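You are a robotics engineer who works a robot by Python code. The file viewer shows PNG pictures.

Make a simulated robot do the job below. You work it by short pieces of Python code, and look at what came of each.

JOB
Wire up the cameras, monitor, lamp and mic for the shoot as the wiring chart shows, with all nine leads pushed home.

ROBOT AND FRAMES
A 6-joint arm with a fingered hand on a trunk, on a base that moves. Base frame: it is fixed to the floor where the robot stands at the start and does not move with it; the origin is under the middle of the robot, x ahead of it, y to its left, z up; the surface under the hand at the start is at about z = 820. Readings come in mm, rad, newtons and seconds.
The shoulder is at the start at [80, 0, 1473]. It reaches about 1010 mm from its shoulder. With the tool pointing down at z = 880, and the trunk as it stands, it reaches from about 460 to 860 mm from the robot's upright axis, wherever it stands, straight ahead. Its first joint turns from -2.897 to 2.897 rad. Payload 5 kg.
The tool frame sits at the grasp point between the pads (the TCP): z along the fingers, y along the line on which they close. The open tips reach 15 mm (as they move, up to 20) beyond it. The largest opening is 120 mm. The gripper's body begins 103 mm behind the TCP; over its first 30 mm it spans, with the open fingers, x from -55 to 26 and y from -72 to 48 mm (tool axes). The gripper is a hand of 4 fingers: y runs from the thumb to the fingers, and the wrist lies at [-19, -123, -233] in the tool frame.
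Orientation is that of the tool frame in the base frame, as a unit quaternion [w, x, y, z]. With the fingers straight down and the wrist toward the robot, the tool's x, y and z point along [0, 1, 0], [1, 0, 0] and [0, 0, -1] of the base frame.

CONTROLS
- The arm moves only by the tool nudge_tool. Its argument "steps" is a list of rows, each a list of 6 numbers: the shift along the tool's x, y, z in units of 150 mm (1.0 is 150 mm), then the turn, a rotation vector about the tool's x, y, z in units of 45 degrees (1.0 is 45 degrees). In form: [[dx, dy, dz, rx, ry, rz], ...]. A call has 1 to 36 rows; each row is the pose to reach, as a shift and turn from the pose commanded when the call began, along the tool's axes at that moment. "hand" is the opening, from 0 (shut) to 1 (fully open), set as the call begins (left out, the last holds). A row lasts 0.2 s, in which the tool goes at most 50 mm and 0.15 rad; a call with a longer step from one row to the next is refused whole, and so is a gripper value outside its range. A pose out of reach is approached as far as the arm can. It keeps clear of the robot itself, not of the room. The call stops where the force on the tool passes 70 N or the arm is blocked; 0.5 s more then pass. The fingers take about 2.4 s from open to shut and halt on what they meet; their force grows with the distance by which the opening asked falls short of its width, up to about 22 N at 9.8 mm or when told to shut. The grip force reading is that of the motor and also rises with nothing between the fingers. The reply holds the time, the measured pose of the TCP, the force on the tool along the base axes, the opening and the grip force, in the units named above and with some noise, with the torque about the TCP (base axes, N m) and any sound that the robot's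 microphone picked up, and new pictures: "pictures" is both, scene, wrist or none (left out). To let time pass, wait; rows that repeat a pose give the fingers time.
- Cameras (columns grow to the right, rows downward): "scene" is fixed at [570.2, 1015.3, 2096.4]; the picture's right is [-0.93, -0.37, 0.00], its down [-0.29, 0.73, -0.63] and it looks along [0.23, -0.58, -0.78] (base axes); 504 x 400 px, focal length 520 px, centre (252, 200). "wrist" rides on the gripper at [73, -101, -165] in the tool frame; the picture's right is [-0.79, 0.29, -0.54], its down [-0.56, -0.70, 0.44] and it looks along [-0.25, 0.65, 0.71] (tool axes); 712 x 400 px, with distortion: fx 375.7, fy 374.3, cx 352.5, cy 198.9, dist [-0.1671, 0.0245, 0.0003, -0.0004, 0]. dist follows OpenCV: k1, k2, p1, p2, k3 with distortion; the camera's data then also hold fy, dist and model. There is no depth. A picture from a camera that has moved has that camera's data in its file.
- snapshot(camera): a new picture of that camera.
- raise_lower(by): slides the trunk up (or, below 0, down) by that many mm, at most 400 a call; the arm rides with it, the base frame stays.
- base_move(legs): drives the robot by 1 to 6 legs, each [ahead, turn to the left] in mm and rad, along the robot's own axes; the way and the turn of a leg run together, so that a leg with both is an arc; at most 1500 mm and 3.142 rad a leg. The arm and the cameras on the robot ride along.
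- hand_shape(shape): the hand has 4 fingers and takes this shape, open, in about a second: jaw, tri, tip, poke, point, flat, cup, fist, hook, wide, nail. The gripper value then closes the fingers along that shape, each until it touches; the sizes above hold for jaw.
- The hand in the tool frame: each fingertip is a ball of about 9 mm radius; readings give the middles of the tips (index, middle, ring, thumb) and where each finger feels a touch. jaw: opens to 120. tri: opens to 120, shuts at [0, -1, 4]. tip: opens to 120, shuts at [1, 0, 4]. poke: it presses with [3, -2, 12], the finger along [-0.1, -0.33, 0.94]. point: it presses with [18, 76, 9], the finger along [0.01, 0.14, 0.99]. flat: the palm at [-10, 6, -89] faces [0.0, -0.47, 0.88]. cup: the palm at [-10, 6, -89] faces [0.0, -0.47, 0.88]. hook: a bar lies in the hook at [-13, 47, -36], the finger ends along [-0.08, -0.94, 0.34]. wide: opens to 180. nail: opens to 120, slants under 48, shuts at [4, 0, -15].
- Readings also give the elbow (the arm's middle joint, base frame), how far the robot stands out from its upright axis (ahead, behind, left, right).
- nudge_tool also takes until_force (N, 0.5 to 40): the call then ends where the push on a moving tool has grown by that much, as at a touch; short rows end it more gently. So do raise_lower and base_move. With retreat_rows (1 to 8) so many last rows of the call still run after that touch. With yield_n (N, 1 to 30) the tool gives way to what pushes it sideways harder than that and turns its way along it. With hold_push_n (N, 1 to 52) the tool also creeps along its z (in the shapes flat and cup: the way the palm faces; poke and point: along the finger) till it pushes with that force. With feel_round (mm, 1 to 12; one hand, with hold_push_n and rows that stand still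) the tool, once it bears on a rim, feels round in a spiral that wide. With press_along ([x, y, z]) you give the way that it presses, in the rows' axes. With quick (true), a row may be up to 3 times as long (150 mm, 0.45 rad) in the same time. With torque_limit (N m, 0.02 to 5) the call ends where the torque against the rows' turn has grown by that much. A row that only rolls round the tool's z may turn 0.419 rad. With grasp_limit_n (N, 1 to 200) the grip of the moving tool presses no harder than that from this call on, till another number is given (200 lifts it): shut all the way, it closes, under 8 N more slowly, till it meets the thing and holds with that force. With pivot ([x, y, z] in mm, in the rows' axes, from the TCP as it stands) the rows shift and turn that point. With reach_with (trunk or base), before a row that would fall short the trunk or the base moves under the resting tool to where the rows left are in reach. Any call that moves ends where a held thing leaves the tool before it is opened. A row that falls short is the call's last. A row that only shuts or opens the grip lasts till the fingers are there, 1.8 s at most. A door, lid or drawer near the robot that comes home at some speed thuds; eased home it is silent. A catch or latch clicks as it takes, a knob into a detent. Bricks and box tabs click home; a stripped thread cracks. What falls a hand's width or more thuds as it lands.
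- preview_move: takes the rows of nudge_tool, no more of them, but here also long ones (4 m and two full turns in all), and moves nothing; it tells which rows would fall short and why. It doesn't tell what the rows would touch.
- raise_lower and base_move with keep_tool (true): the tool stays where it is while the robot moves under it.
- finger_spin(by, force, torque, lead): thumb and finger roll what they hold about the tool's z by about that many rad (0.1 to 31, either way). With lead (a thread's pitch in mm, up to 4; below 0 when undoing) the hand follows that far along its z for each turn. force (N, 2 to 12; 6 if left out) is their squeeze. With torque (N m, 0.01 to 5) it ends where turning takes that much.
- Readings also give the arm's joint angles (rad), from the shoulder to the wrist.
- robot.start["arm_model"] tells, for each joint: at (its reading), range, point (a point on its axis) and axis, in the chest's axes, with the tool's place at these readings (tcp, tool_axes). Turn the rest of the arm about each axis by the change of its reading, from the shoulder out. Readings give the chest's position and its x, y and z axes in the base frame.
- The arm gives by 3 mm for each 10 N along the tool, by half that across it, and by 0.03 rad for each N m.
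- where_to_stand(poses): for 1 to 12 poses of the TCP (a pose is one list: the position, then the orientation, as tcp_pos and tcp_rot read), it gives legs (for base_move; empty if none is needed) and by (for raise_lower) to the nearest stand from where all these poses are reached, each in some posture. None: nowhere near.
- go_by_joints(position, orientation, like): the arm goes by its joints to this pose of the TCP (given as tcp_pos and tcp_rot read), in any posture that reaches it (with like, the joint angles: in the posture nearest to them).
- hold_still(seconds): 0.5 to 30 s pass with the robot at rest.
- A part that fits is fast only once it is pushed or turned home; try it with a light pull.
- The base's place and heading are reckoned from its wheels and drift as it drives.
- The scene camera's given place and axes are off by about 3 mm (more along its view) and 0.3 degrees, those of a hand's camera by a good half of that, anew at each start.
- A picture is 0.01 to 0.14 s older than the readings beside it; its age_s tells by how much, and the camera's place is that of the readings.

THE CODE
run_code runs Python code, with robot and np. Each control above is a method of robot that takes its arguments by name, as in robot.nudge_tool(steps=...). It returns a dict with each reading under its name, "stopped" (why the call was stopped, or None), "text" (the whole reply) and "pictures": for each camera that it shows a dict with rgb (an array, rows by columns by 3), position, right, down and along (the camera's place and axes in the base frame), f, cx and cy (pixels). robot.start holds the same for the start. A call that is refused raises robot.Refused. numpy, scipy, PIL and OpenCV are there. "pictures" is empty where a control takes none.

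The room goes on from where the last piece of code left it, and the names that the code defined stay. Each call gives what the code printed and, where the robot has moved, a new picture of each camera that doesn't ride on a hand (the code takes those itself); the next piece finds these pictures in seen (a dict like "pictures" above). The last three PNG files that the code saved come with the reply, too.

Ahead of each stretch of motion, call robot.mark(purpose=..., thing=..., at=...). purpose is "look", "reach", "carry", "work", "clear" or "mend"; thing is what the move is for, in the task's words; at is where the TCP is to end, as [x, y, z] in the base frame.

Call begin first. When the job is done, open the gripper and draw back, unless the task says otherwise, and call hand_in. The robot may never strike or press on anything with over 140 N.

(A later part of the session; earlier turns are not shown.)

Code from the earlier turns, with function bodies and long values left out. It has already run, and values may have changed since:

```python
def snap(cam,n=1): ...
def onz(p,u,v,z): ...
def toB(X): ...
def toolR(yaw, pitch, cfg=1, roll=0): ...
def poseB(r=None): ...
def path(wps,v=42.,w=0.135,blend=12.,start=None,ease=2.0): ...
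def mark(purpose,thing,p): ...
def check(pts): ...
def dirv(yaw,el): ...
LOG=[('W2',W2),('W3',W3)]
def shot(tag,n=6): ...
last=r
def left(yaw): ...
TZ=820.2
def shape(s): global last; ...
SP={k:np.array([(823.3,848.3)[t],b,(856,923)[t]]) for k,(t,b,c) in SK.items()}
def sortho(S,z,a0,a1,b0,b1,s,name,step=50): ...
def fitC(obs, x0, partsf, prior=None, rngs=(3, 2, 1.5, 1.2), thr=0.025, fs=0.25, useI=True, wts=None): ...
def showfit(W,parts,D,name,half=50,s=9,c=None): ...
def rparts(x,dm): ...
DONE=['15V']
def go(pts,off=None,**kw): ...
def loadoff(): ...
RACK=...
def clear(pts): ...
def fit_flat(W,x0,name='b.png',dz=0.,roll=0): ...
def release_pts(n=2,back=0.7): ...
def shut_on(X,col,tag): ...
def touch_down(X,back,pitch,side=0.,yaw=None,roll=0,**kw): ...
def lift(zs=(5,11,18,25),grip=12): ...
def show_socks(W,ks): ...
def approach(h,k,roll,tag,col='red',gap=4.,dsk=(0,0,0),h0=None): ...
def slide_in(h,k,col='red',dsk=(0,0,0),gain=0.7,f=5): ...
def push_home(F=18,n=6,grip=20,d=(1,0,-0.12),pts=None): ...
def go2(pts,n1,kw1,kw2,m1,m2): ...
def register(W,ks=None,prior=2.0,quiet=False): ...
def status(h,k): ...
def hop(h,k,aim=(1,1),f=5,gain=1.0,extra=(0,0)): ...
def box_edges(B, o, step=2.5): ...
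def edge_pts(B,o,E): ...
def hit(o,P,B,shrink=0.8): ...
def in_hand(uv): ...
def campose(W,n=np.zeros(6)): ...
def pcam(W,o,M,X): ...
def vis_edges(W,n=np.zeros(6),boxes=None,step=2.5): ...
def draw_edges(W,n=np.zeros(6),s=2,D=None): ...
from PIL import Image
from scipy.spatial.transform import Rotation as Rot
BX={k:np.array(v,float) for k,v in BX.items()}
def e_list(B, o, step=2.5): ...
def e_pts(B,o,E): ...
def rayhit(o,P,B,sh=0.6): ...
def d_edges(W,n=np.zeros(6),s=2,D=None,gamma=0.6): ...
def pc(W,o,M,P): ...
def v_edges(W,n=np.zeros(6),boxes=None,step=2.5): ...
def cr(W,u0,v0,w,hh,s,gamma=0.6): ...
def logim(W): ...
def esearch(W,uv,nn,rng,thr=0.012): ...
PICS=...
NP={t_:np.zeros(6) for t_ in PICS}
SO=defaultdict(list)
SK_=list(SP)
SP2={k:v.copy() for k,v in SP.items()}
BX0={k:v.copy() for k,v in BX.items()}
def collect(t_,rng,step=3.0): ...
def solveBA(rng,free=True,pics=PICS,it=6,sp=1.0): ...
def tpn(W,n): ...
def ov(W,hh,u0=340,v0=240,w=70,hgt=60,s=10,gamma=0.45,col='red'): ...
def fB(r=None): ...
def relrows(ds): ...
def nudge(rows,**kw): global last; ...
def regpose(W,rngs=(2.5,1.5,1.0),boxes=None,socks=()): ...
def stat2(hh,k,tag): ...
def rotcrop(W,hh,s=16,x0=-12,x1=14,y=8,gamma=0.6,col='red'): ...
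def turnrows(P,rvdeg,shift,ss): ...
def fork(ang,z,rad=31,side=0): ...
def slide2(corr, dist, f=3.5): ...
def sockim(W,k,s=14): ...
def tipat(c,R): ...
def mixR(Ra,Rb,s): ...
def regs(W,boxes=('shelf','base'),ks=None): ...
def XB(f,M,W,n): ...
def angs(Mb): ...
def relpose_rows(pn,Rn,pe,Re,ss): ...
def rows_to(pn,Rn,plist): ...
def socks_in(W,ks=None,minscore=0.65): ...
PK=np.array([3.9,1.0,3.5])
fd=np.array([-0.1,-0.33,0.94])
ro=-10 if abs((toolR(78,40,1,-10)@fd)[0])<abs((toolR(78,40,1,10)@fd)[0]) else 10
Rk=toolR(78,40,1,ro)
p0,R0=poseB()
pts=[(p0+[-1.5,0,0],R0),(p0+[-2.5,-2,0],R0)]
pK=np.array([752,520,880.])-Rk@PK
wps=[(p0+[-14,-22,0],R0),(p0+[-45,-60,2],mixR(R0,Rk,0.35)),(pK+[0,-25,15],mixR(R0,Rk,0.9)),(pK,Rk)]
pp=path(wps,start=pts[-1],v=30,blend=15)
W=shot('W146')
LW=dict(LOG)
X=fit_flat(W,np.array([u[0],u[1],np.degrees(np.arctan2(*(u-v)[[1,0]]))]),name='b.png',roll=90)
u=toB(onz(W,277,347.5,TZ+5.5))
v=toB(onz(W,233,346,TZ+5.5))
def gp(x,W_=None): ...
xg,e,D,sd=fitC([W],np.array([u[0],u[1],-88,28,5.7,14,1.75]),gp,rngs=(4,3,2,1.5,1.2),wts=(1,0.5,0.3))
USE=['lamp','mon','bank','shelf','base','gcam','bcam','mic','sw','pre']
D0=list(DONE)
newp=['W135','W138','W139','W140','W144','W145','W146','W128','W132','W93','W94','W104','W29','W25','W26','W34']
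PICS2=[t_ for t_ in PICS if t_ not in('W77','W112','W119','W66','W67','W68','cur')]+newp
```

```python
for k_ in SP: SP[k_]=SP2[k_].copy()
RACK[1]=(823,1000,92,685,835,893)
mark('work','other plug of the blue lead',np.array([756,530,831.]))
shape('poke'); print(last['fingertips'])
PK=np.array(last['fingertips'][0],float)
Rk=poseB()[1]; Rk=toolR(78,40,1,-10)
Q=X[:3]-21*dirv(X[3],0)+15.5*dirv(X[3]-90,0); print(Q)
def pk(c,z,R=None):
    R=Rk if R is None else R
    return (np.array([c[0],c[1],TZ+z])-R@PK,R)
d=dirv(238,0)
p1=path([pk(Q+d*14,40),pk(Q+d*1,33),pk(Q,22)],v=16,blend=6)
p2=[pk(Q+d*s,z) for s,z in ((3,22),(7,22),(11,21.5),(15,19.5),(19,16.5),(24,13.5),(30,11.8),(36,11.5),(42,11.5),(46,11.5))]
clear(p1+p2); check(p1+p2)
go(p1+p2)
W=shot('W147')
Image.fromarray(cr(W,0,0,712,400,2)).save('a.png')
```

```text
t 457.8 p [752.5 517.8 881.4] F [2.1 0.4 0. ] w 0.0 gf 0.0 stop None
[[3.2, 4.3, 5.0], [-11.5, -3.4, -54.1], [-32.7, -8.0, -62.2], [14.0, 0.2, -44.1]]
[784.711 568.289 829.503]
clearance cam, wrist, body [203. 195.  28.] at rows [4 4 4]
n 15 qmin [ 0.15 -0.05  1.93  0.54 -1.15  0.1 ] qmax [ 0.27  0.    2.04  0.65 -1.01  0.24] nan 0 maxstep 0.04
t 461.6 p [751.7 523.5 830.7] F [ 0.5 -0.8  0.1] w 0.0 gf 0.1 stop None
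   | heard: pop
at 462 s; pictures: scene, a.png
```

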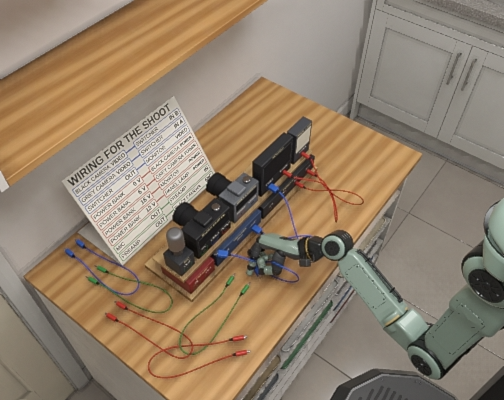

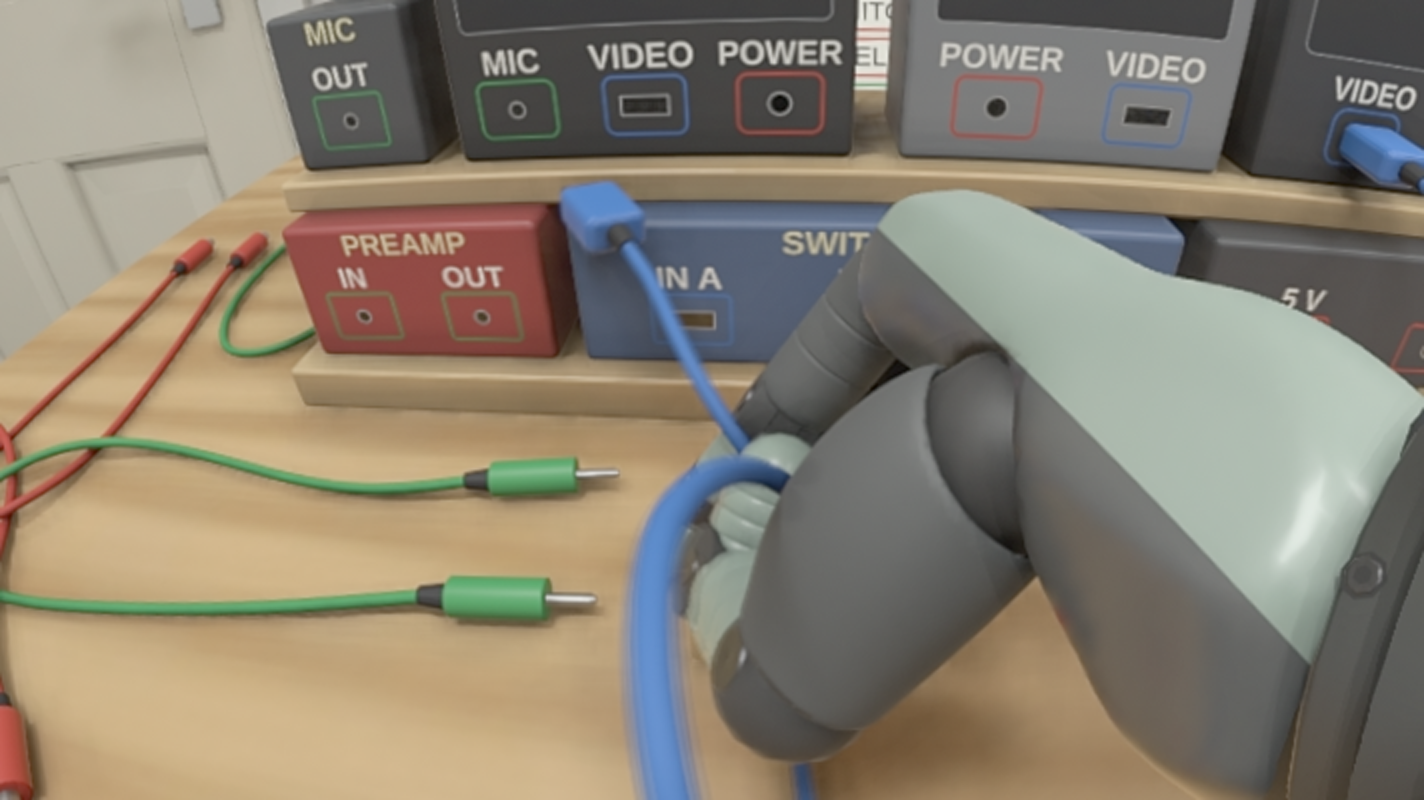

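```python
DONE.remove('BC_VID')
S=snap('scene',10); sortho(S,835,560,900,330,680,4,'a.png',step=50)
W=shot('W148',8)
Image.fromarray(cr(W,250,80,260,320,3.5)).save('b.png')
print(last['touch'],last['fingertips'])
```

```text
Traceback (most recent call last):
  File "code260", line 6, in <module>
    print(last['touch'],last['fingertips'])
          ~~~~^^^^^^^^^
KeyError: 'touch'
at 464 s; pictures: a.png, b.png
```

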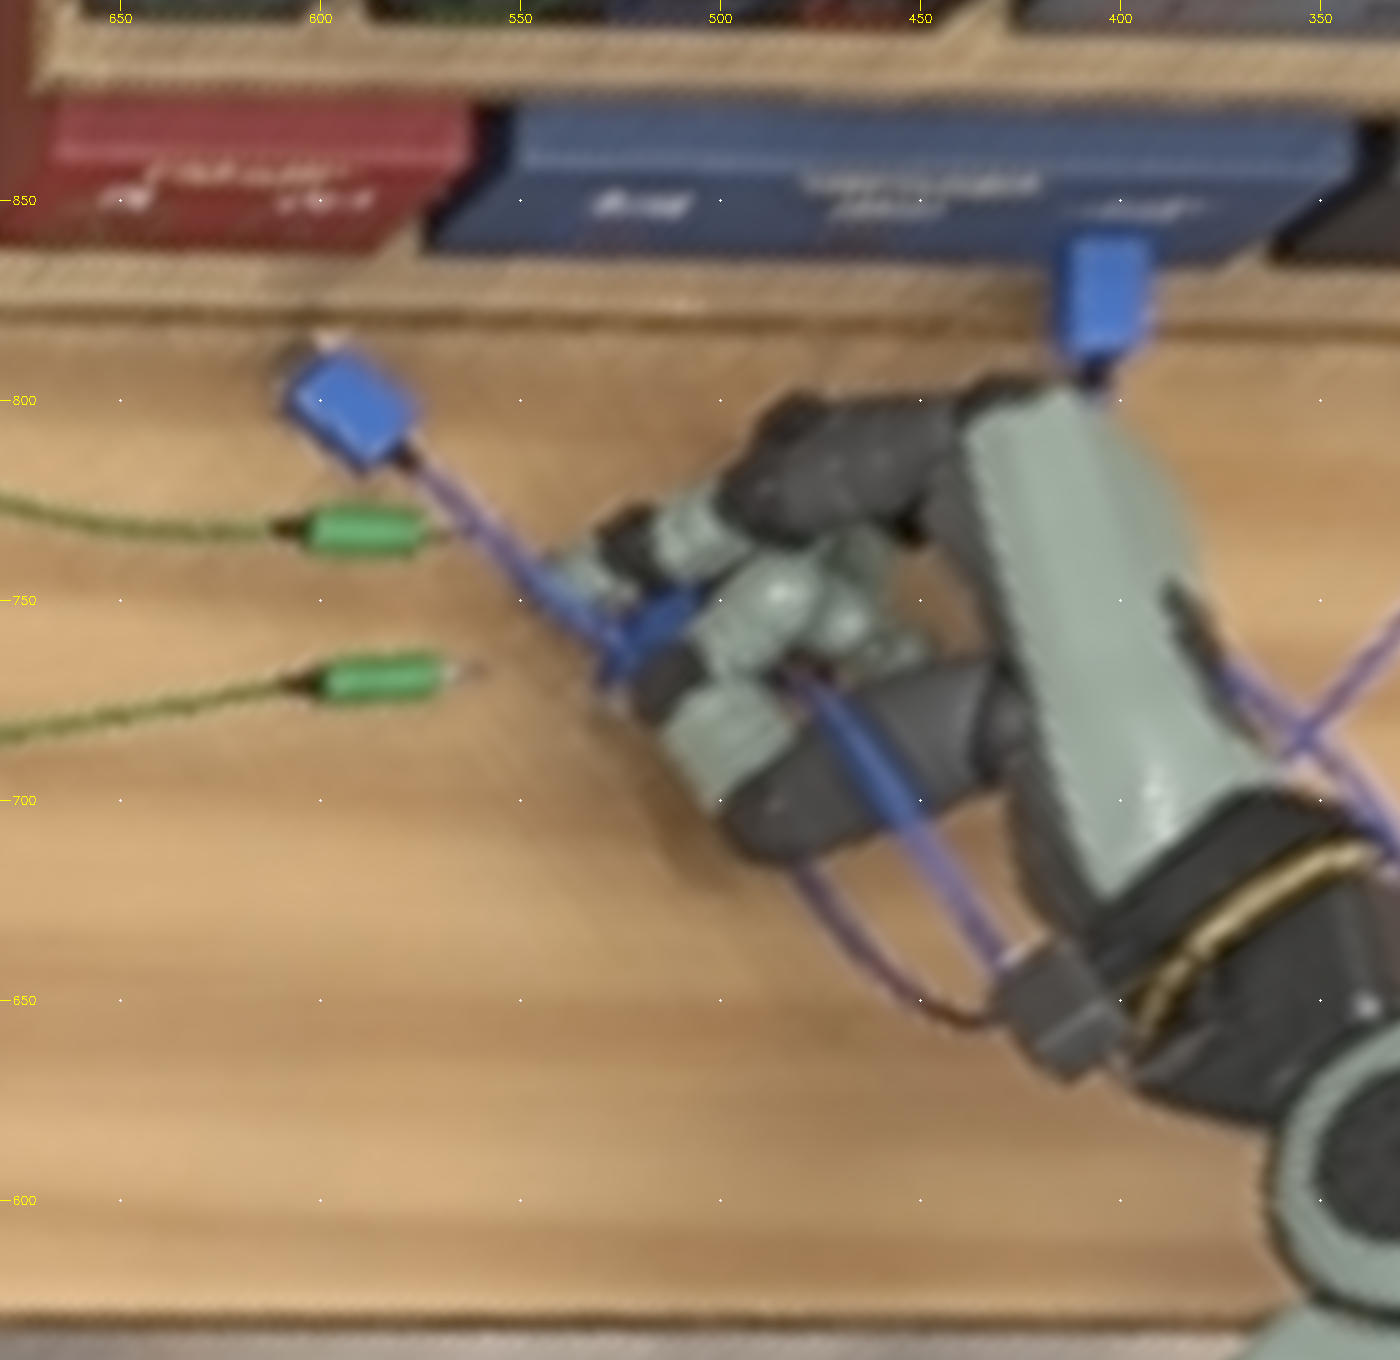

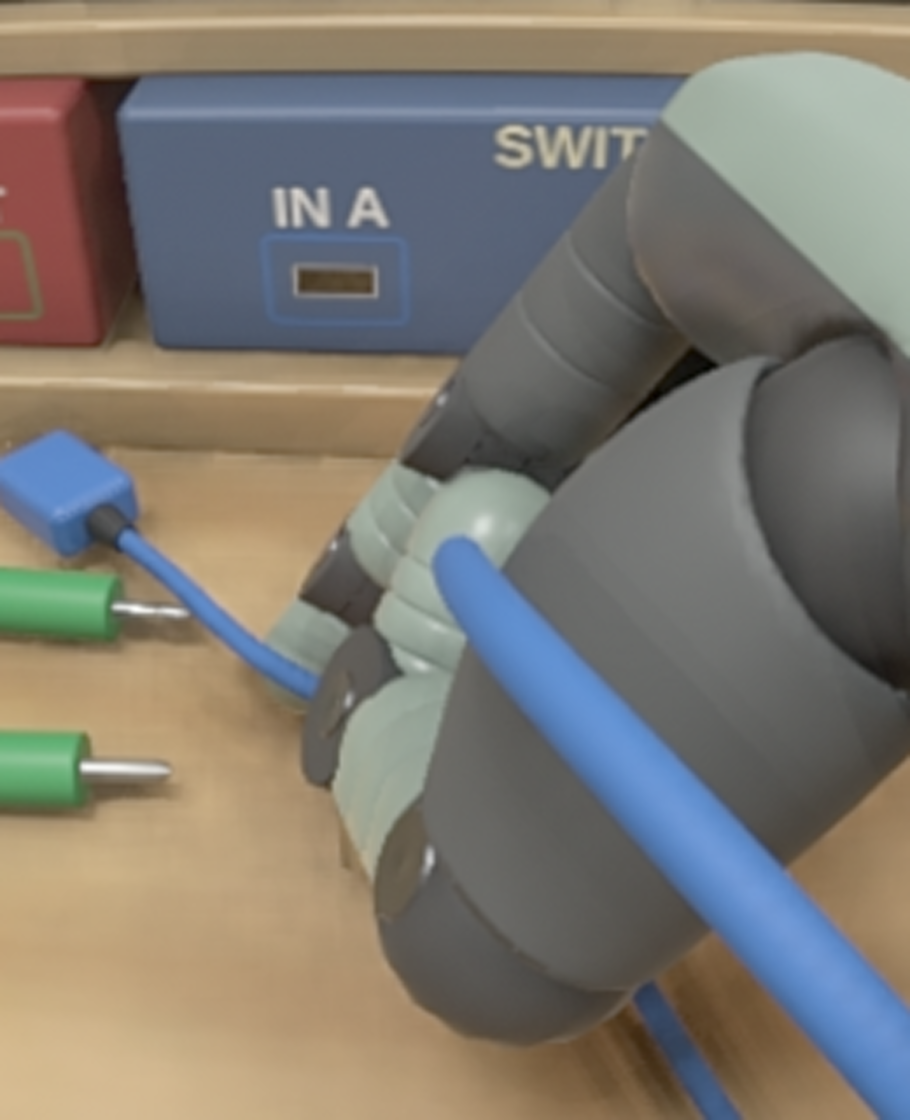

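```python
p,R=poseB(); c0=p+R@PK; print(c0)
d=dirv(250,0)
p2=[pk(c0+d*s,z) for s,z in ((3,11.3),(9,11.3),(16,11.3),(24,11.3),(32,11.3),(40,11.3),(46,11.5),(48,16),(51,26),(55,38),(58,47))]
mark('mend','blue lead',p2[-1][0])
go(p2)
W=shot('W149')
S=snap('scene',6); sortho(S,830,560,900,330,680,3,'a.png',step=50)
Image.fromarray(cr(W,0,0,712,400,2)).save('b.png')
```

```text
[757.243 528.106 829.693]
t 467.1 p [733.2 469.4 868.8] F [-0.6  0.  -0.1] w 0.0 gf 0.1 stop None
at 467 s; pictures: scene, a.png, b.png
```

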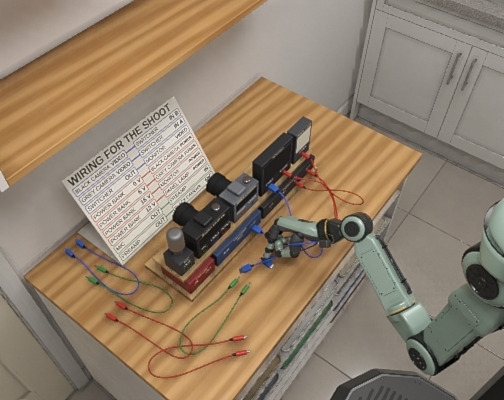

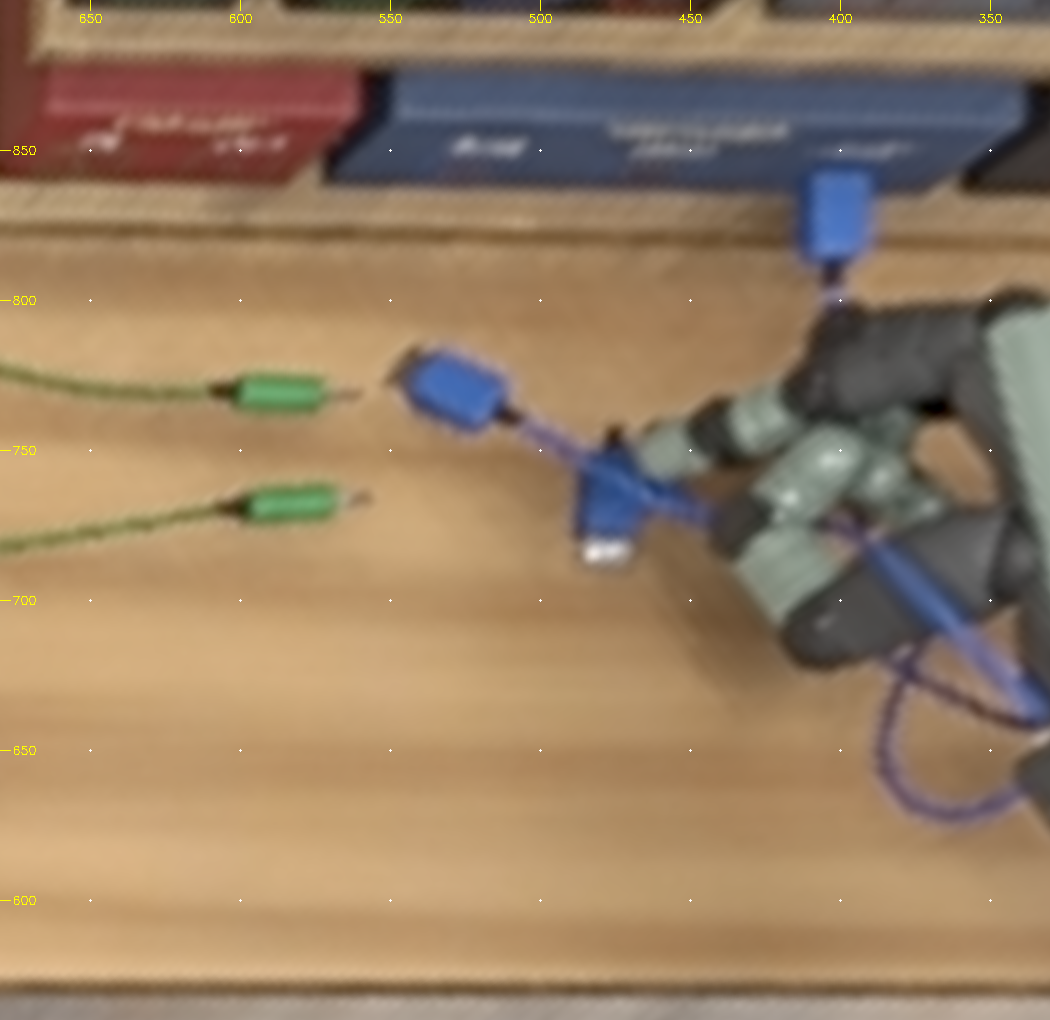

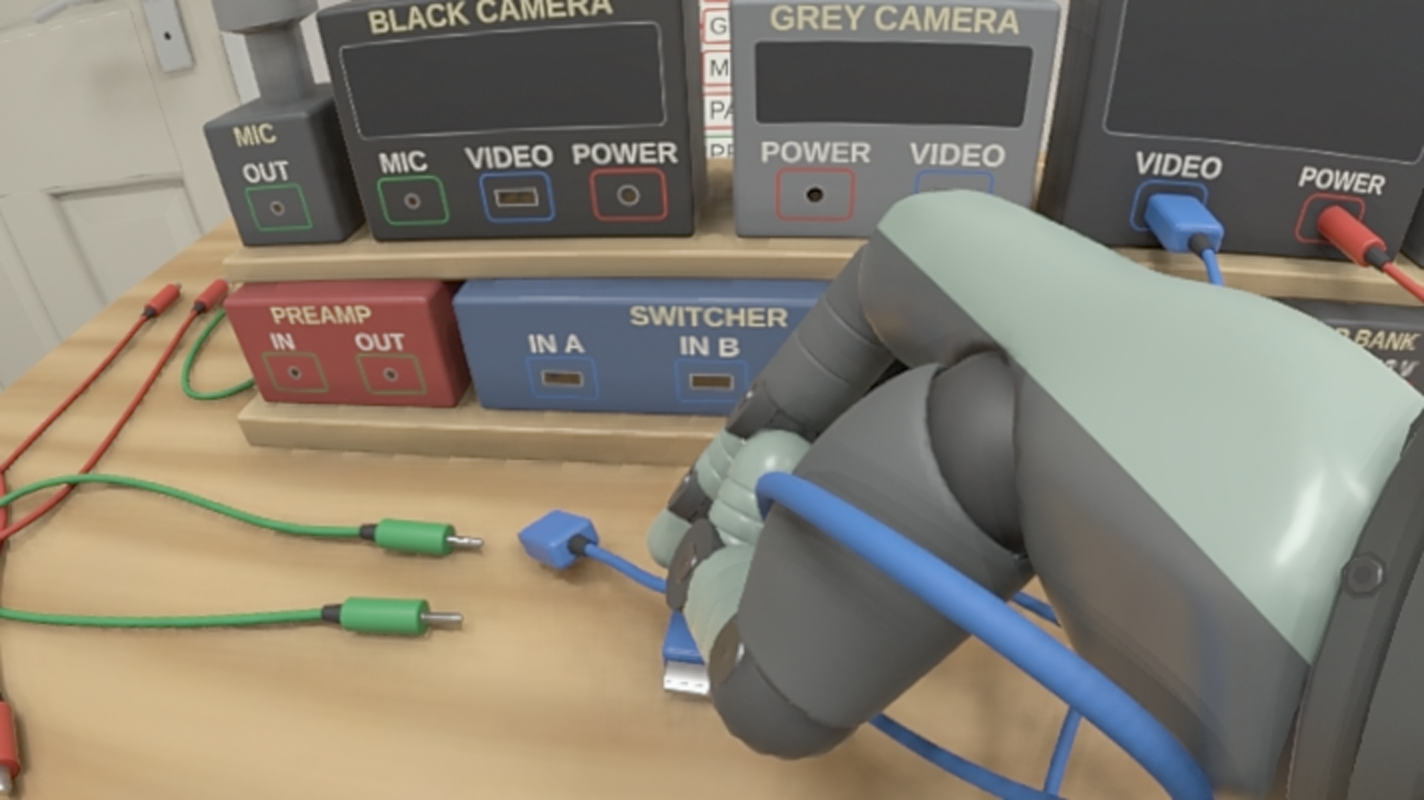

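```python
R2=toolR(106,40,1,0)
wps=[(np.array([705,452,878.]),mixR(poseB()[1],R2,0.55)),(np.array([683,450,872.]),R2)]
pp=path(wps,v=14,w=0.08); check(pp)
mark('mend','blue lead',wps[-1][0])
go(pp)
shape('nail')
W=shot('W150')
S=snap('scene',6); sortho(S,830,520,860,250,680,3,'a.png',step=50)
Image.fromarray(cr(W,0,0,712,400,2)).save('b.png')
```

```text
n 8 qmin [ 0.45 -0.02  1.84  0.75 -1.8  -0.21] qmax [ 0.56  0.19  2.03  0.94 -1.27  0.02] nan 0 maxstep 0.1
t 469.2 p [681.5 450.9 872. ] F [-1.1  1.2 -0.5] w 0.0 gf 0.0 stop None
t 470.1 p [681.4 450.9 871.9] F [-0.1  0.2  0. ] w 109.4 gf 0.1 stop None
at 472 s; pictures: scene, a.png, b.png
```

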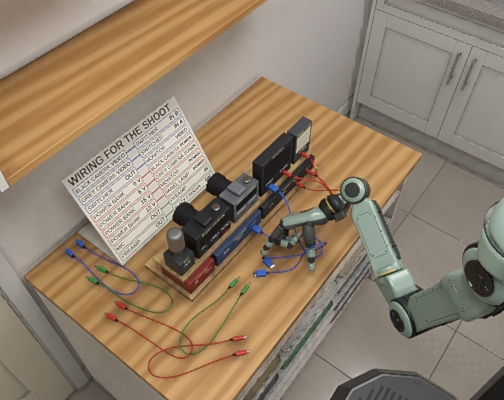

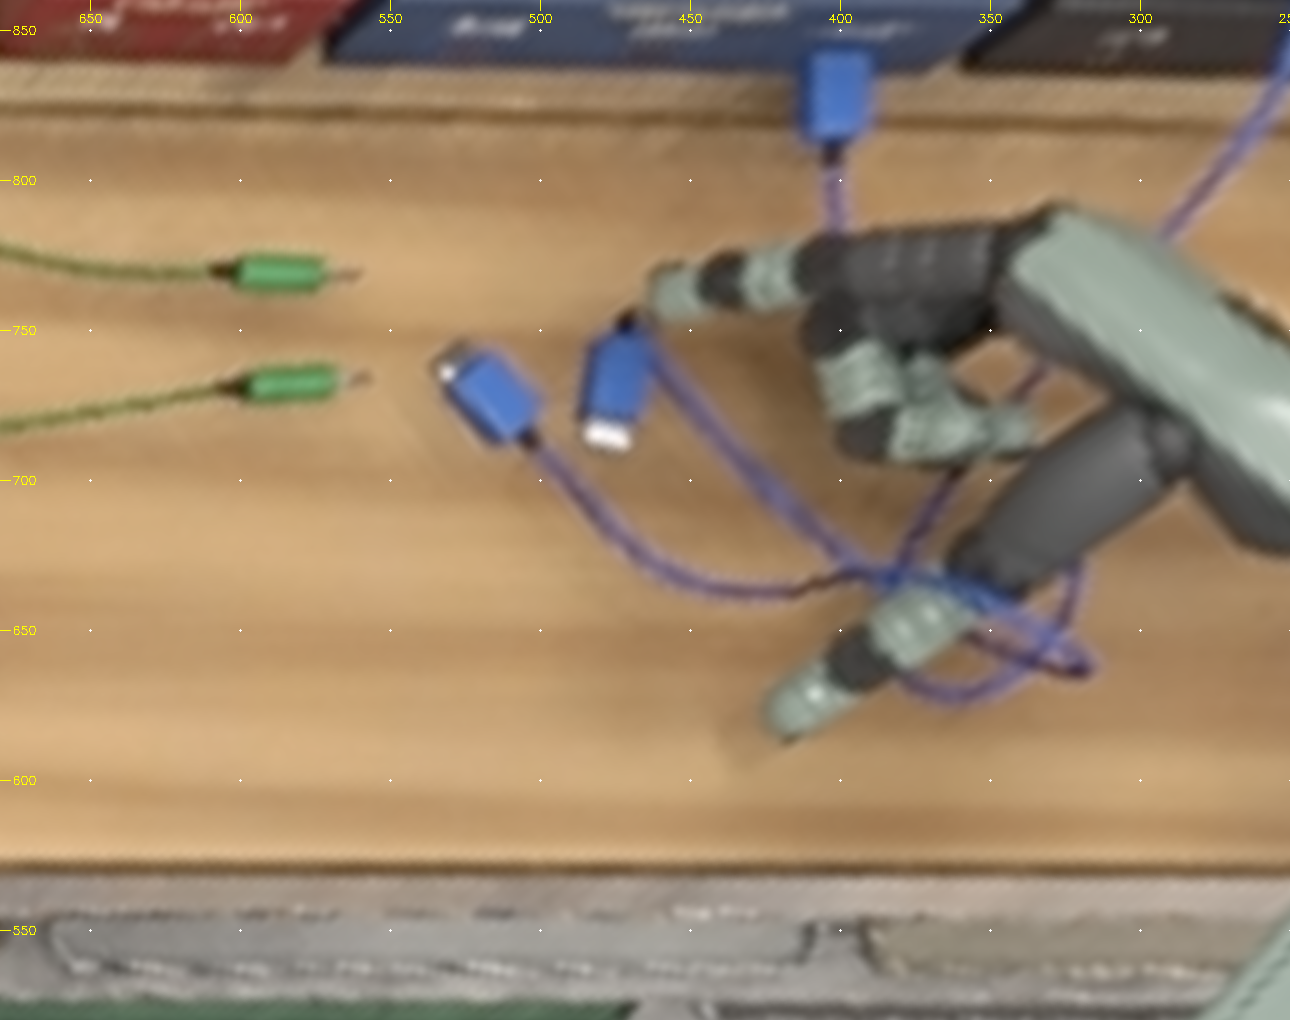

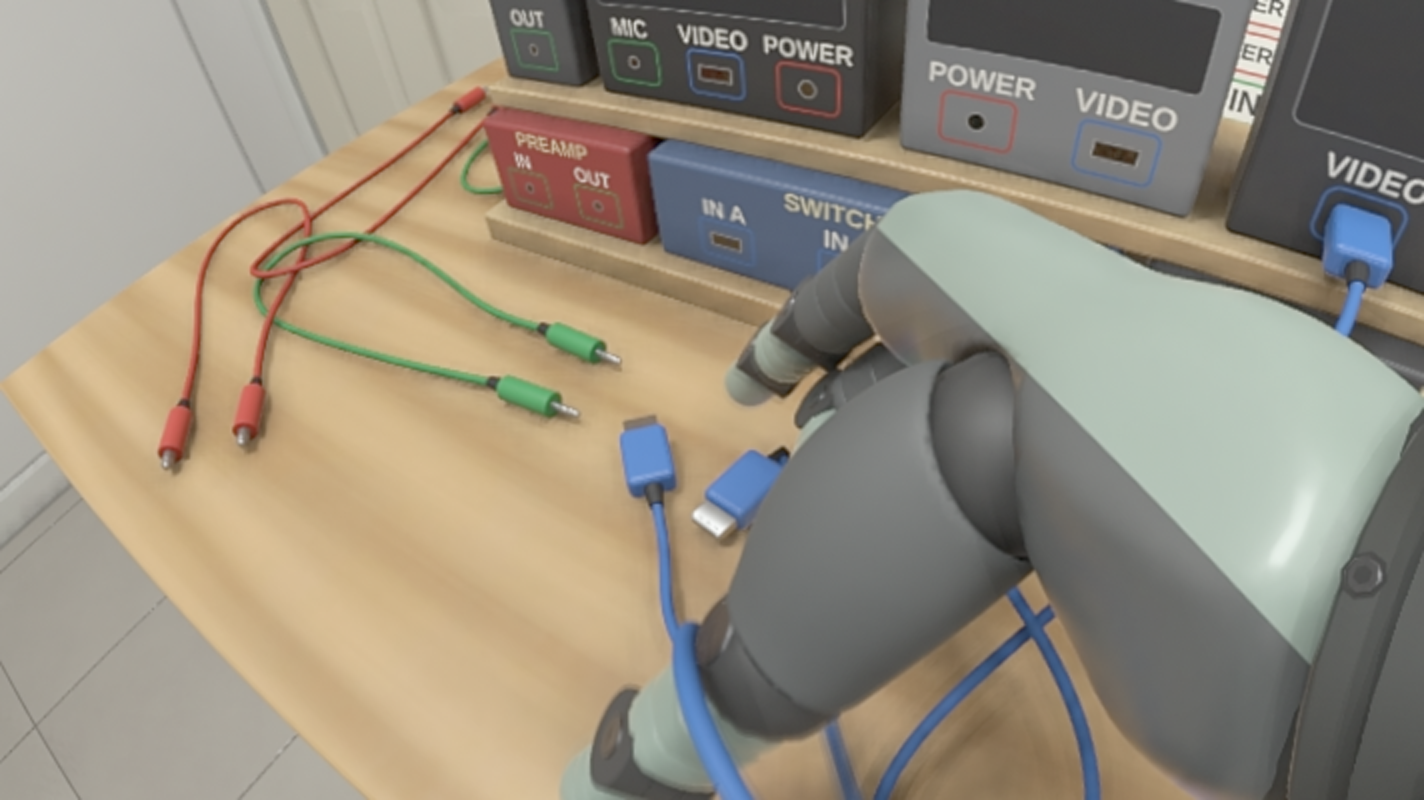

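```python
p,R=poseB(); print(np.round(p+np.array(last['fingertips'])@R.T))
R3=toolR(104,12)
wps=[(p+[-2,8,8],mixR(R,R3,0.6)),(p+[0,14,30],R3),(p+[4,14,62],R3)]
pp=path(wps,v=14,w=0.1); check(pp); clear(pp)
go(pp)
W=shot('W151')
S=snap('scene',6); sortho(S,828,520,860,250,680,3,'a.png',step=50)
Image.fromarray(cr(W,0,0,712,400,2)).save('b.png')
```

```text
[[743. 471. 869.]
 [690. 407. 907.]
 [692. 385. 900.]
 [618. 436. 871.]]
n 9 qmin [ 0.33  0.14  1.88  0.48 -1.9  -0.22] qmax [ 0.54  0.2   2.24  0.91 -1.79 -0.17] nan 0 maxstep 0.09
clearance cam, wrist, body [244. 194.  72.] at rows [0 0 0]
t 475.8 p [686.1 462.8 932.5] F [ 0.7 -0.9  0.1] w 109.3 gf 0.1 stop None
at 477 s; pictures: scene, a.png, b.png
```

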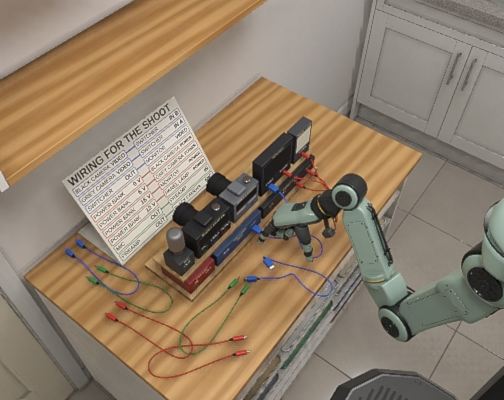

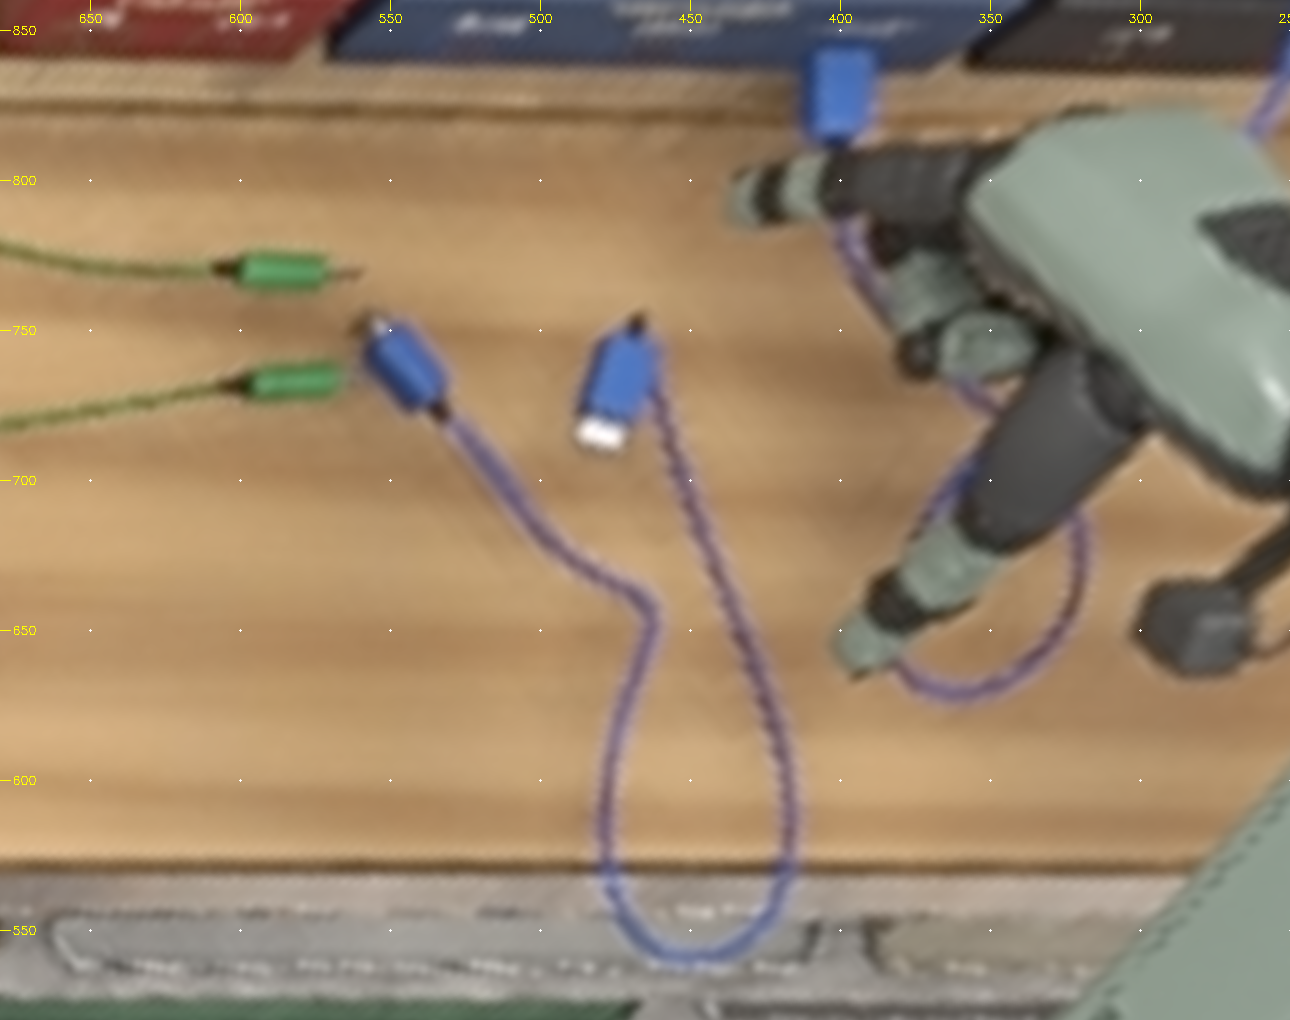

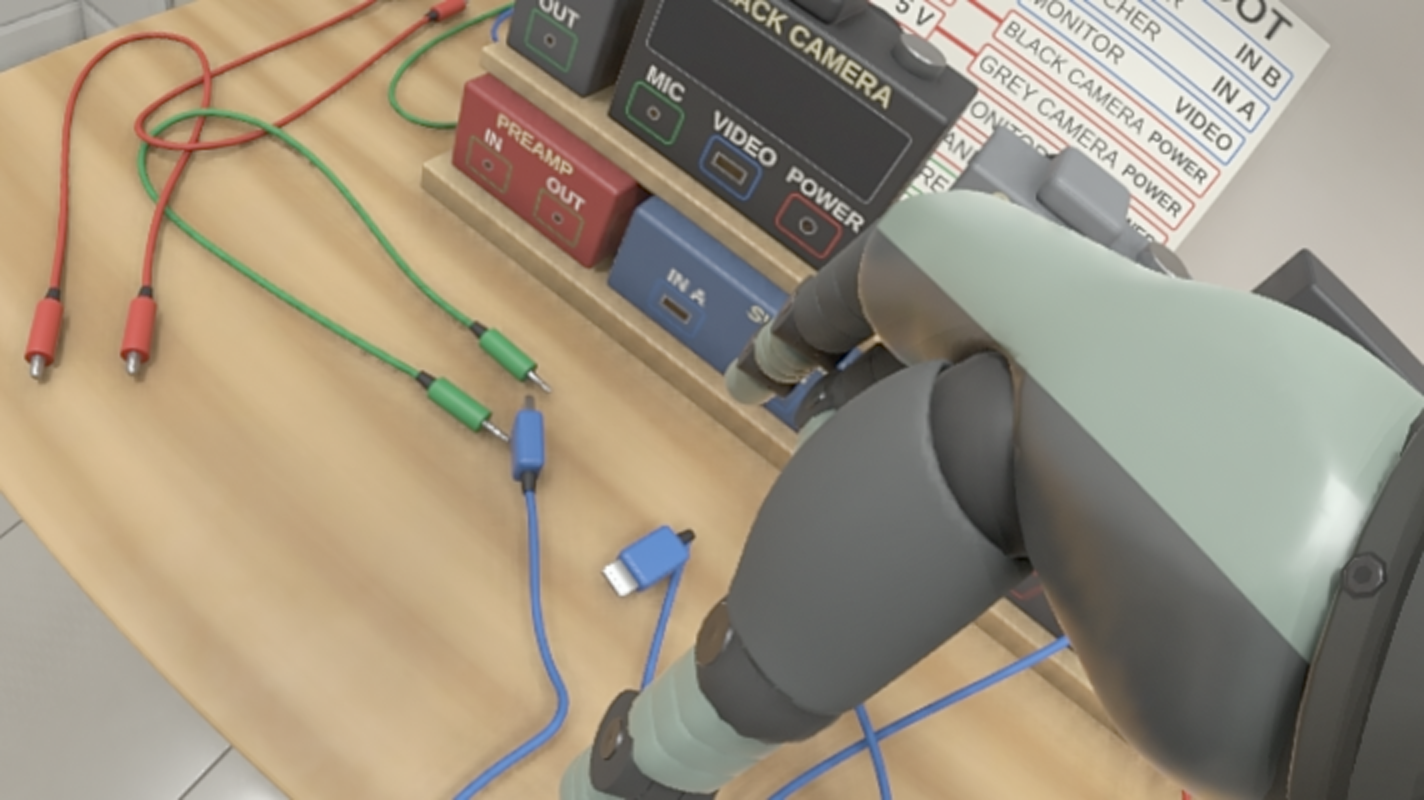

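```python
u=toB(onz(W,317,284,TZ+5.6)); v=toB(onz(W,345,268,TZ+5.6)); print(u,v)
X=fit_flat(W,np.array([u[0],u[1],np.degrees(np.arctan2(*(u-v)[[1,0]]))]),name='b.png',roll=0)
J=X[:3]-36.3*dirv(X[3],0); print(J)
IX=np.array(last['fingertips'][0],float); print(IX)
Rk=toolR(92,18,1,9); print(np.round(Rk@np.array(last['fingertips'][3])-Rk@IX))
def ik_(c,z): return (np.array([c[0],c[1],TZ+z])-Rk@IX,Rk)
Q=J+3*dirv(X[3],0)+17*dirv(58,0)
p1=path([ik_(Q,34),ik_(Q,22)],v=24,blend=6); clear(p1); check(p1)
mark('mend','other plug of the blue lead',ik_(Q+42*dirv(226,0),14)[0])
go(p1)
go([ik_(Q,z) for z in (18,14.5,12,10)],until_force=2.0)
p,R=poseB(); c0=p+R@np.array(last['fingertips'][0]); print(c0-[0,0,TZ])
W=shot('W152'); Image.fromarray(cr(W,250,130,250,200,4)).save('a.png')
```

```text
[723.582 472.202 825.8  ] [753.201 461.285 825.8  ]
[720.014 473.266 161.574   7.005] 0.25 74
flat [721.3 473.  825.7 162.6   5.1  -1.7] 0.14
[755.921 462.122 825.658]
[-0.1 67.9  2.7]
[-136.   -5.   22.]
clearance cam, wrist, body [223. 196.  73.] at rows [3 3 3]
n 4 qmin [ 0.28  0.14  2.07  0.38 -1.87 -0.13] qmax [ 0.32  0.19  2.2   0.46 -1.76  0.02] nan 0 maxstep 0.07
t 478.7 p [697.  475.5 857. ] F [-0.8 -0.8  0.3] w 109.2 gf 0.1 stop None
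t 479.9 p [694.7 474.5 843.6] F [ 0.1 -0.5 -0.1] w 109.2 gf 0.1 stop None
[761.223 477.806  10.15 ]
at 481 s; pictures: scene, b.png, a.png
```

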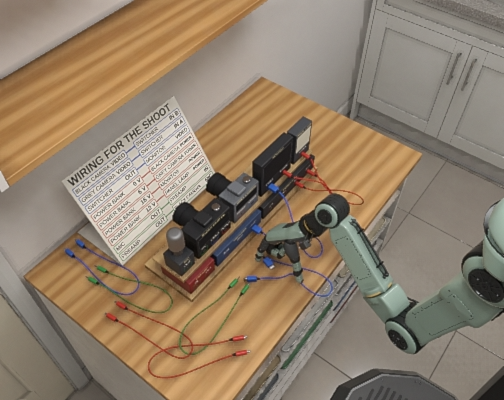

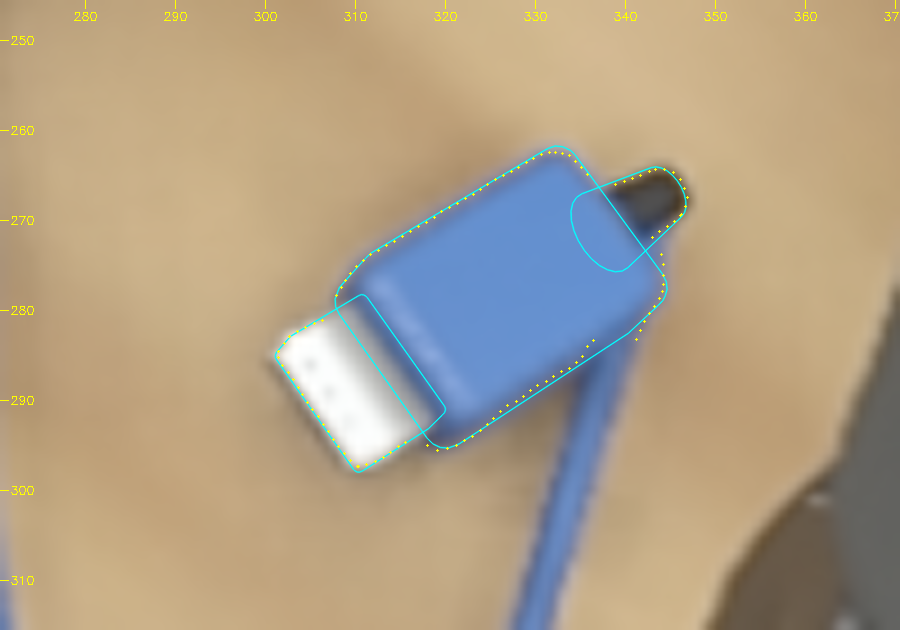

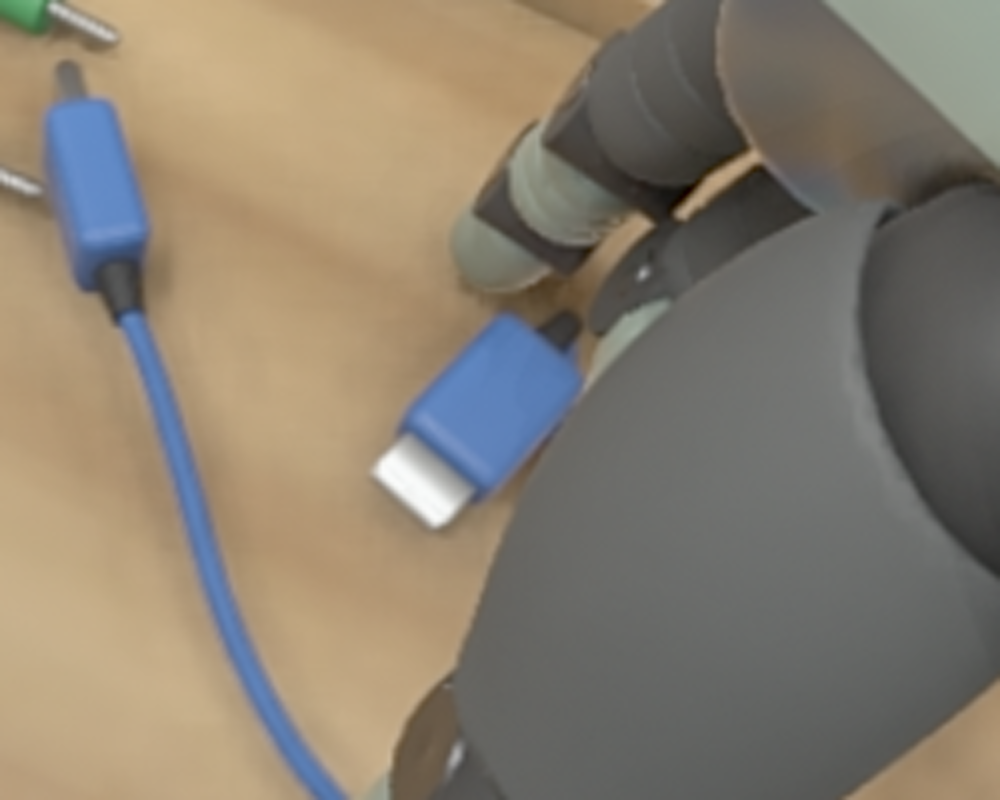

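```python
u=toB(onz(W,361,248,TZ+5.6)); X=fit_flat(W,np.array([X[0],X[1],X[3]]),name=None,roll=0)
J=X[:3]-36.3*dirv(X[3],0); Cc=J+26*dirv(X[3],0); B0=J-0.5*dirv(X[3],0)+11*dirv(X[3]-115,0); print(J,Cc,B0)
def rotz(v,deg): return Rot.from_euler('z',deg,degrees=True).apply(v)
pl=[ik_(B0+3*dirv(50,0),10.3)]+[ik_(Cc+rotz(B0-Cc,-t_),10.3) for t_ in (3,10,19,28,37,46,55,64,72,77)]
go(pl)
W=shot('W153'); Image.fromarray(cr(W,250,130,250,200,4)).save('a.png')
S=snap('scene',6); sortho(S,826,620,860,350,620,4,'b.png',step=50)
```

```text
[720.664 473.201 162.057   5.988] 0.15 81
flat [721.7 472.7 825.7 162.    4.3   0.5] 0.14
[756.181 461.507 825.703] [731.455 469.547 825.703] [764.16  469.396 825.703]
t 485.3 p [670.7 435.1 842. ] F [-0.6 -0.5  0.4] w 109.2 gf 0.1 stop None
at 487 s; pictures: scene, a.png, b.png
```

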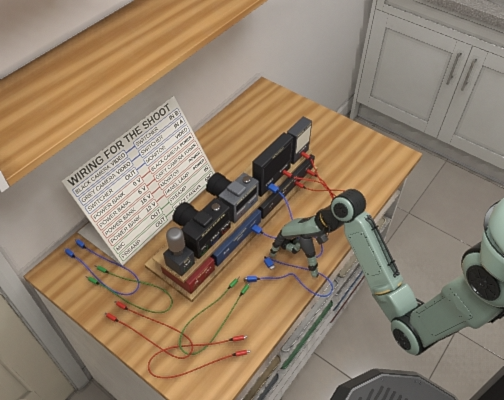

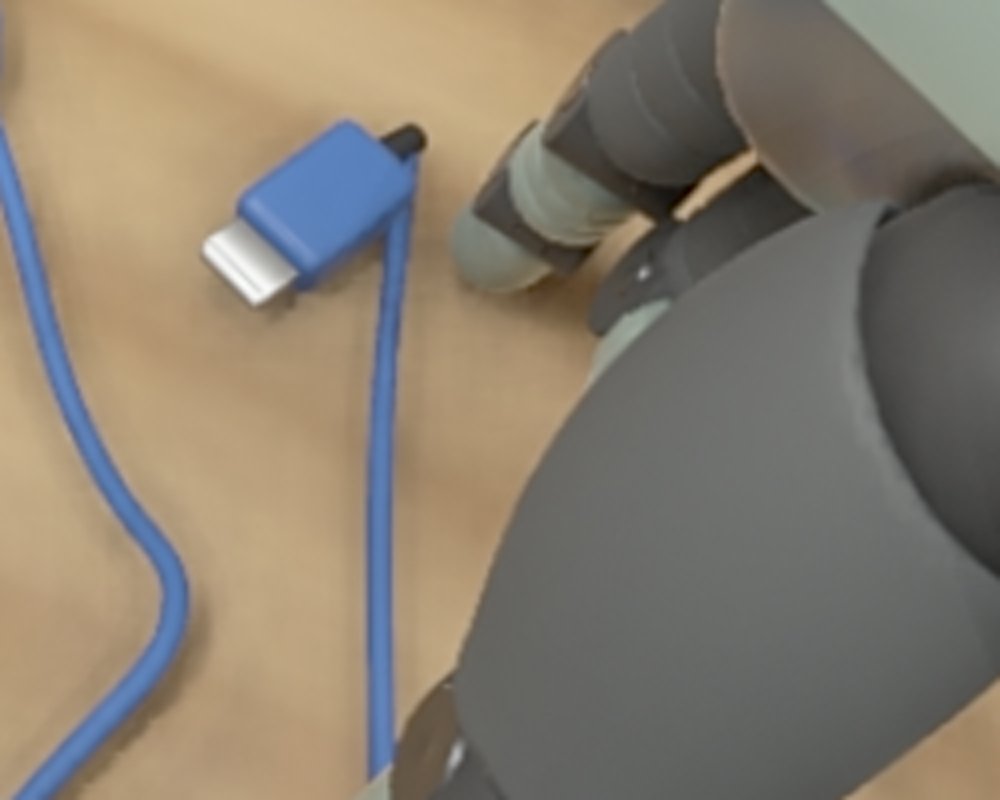

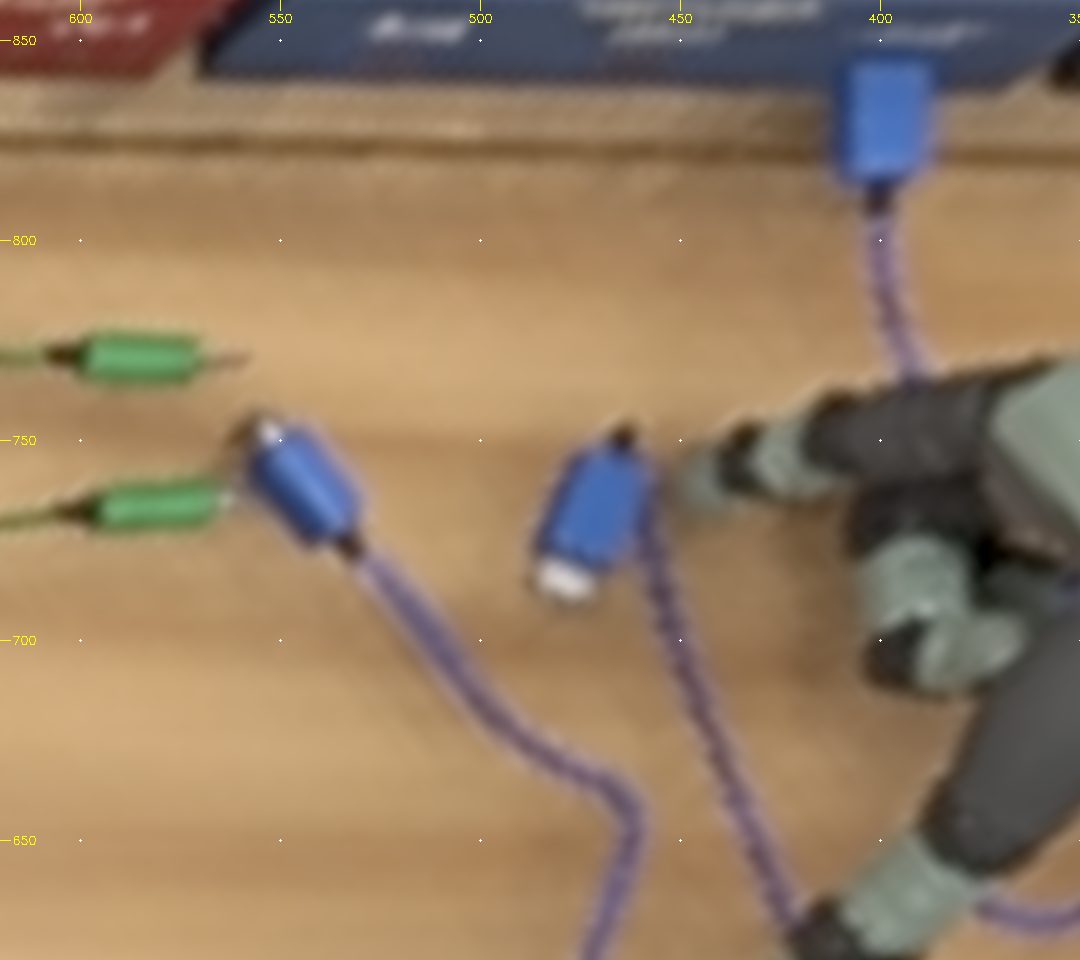

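```python
u=toB(onz(W,318,192,TZ+5.6)); v=toB(onz(W,355,164,TZ+5.6)); print(u,v)
X=fit_flat(W,np.array([u[0],u[1],np.degrees(np.arctan2(*(u-v)[[1,0]]))]),name='b.png',roll=0)
J=X[:3]-36.3*dirv(X[3],0); B0=X[:3]-4*dirv(X[3],0)+16.7*left(X[3]); print(J,B0)
p,R=poseB(); c0=p+R@IX
Bs=J+rotz(B0-J,14)
pl=[ik_(c0+0.3*(Bs-c0)+[0,-3,0],14),ik_(c0+0.7*(Bs-c0)+[0,-3,0],16),ik_(Bs,15.7)]+[ik_(J+rotz(B0-J,-t_),z) for t_,z in ((-5,15.5),(4,15),(14,14),(24,13),(34,12.5),(44,12.5),(53,12.5),(58,12.5))]
go(pl)
W=shot('W154'); Image.fromarray(cr(W,250,130,250,200,4)).save('a.png')
S=snap('scene',6); sortho(S,826,620,860,350,620,4,'c.png',step=50)
```

```text
[718.636 472.436 825.8  ] [751.988 458.579 825.8  ]
[718.496 473.545 157.747   2.598] 0.16 86
flat [719.6 473.1 825.6 158.8   5.2  -0.5] 0.24
[753.467 459.941 825.59 ] [717.312 456.066 825.59 ]
t 491.9 p [667.9 485.6 846.6] F [-0.2  0.6  0. ] w 109.2 gf 0.1 stop None
at 494 s; pictures: scene, b.png, a.png, c.png
```

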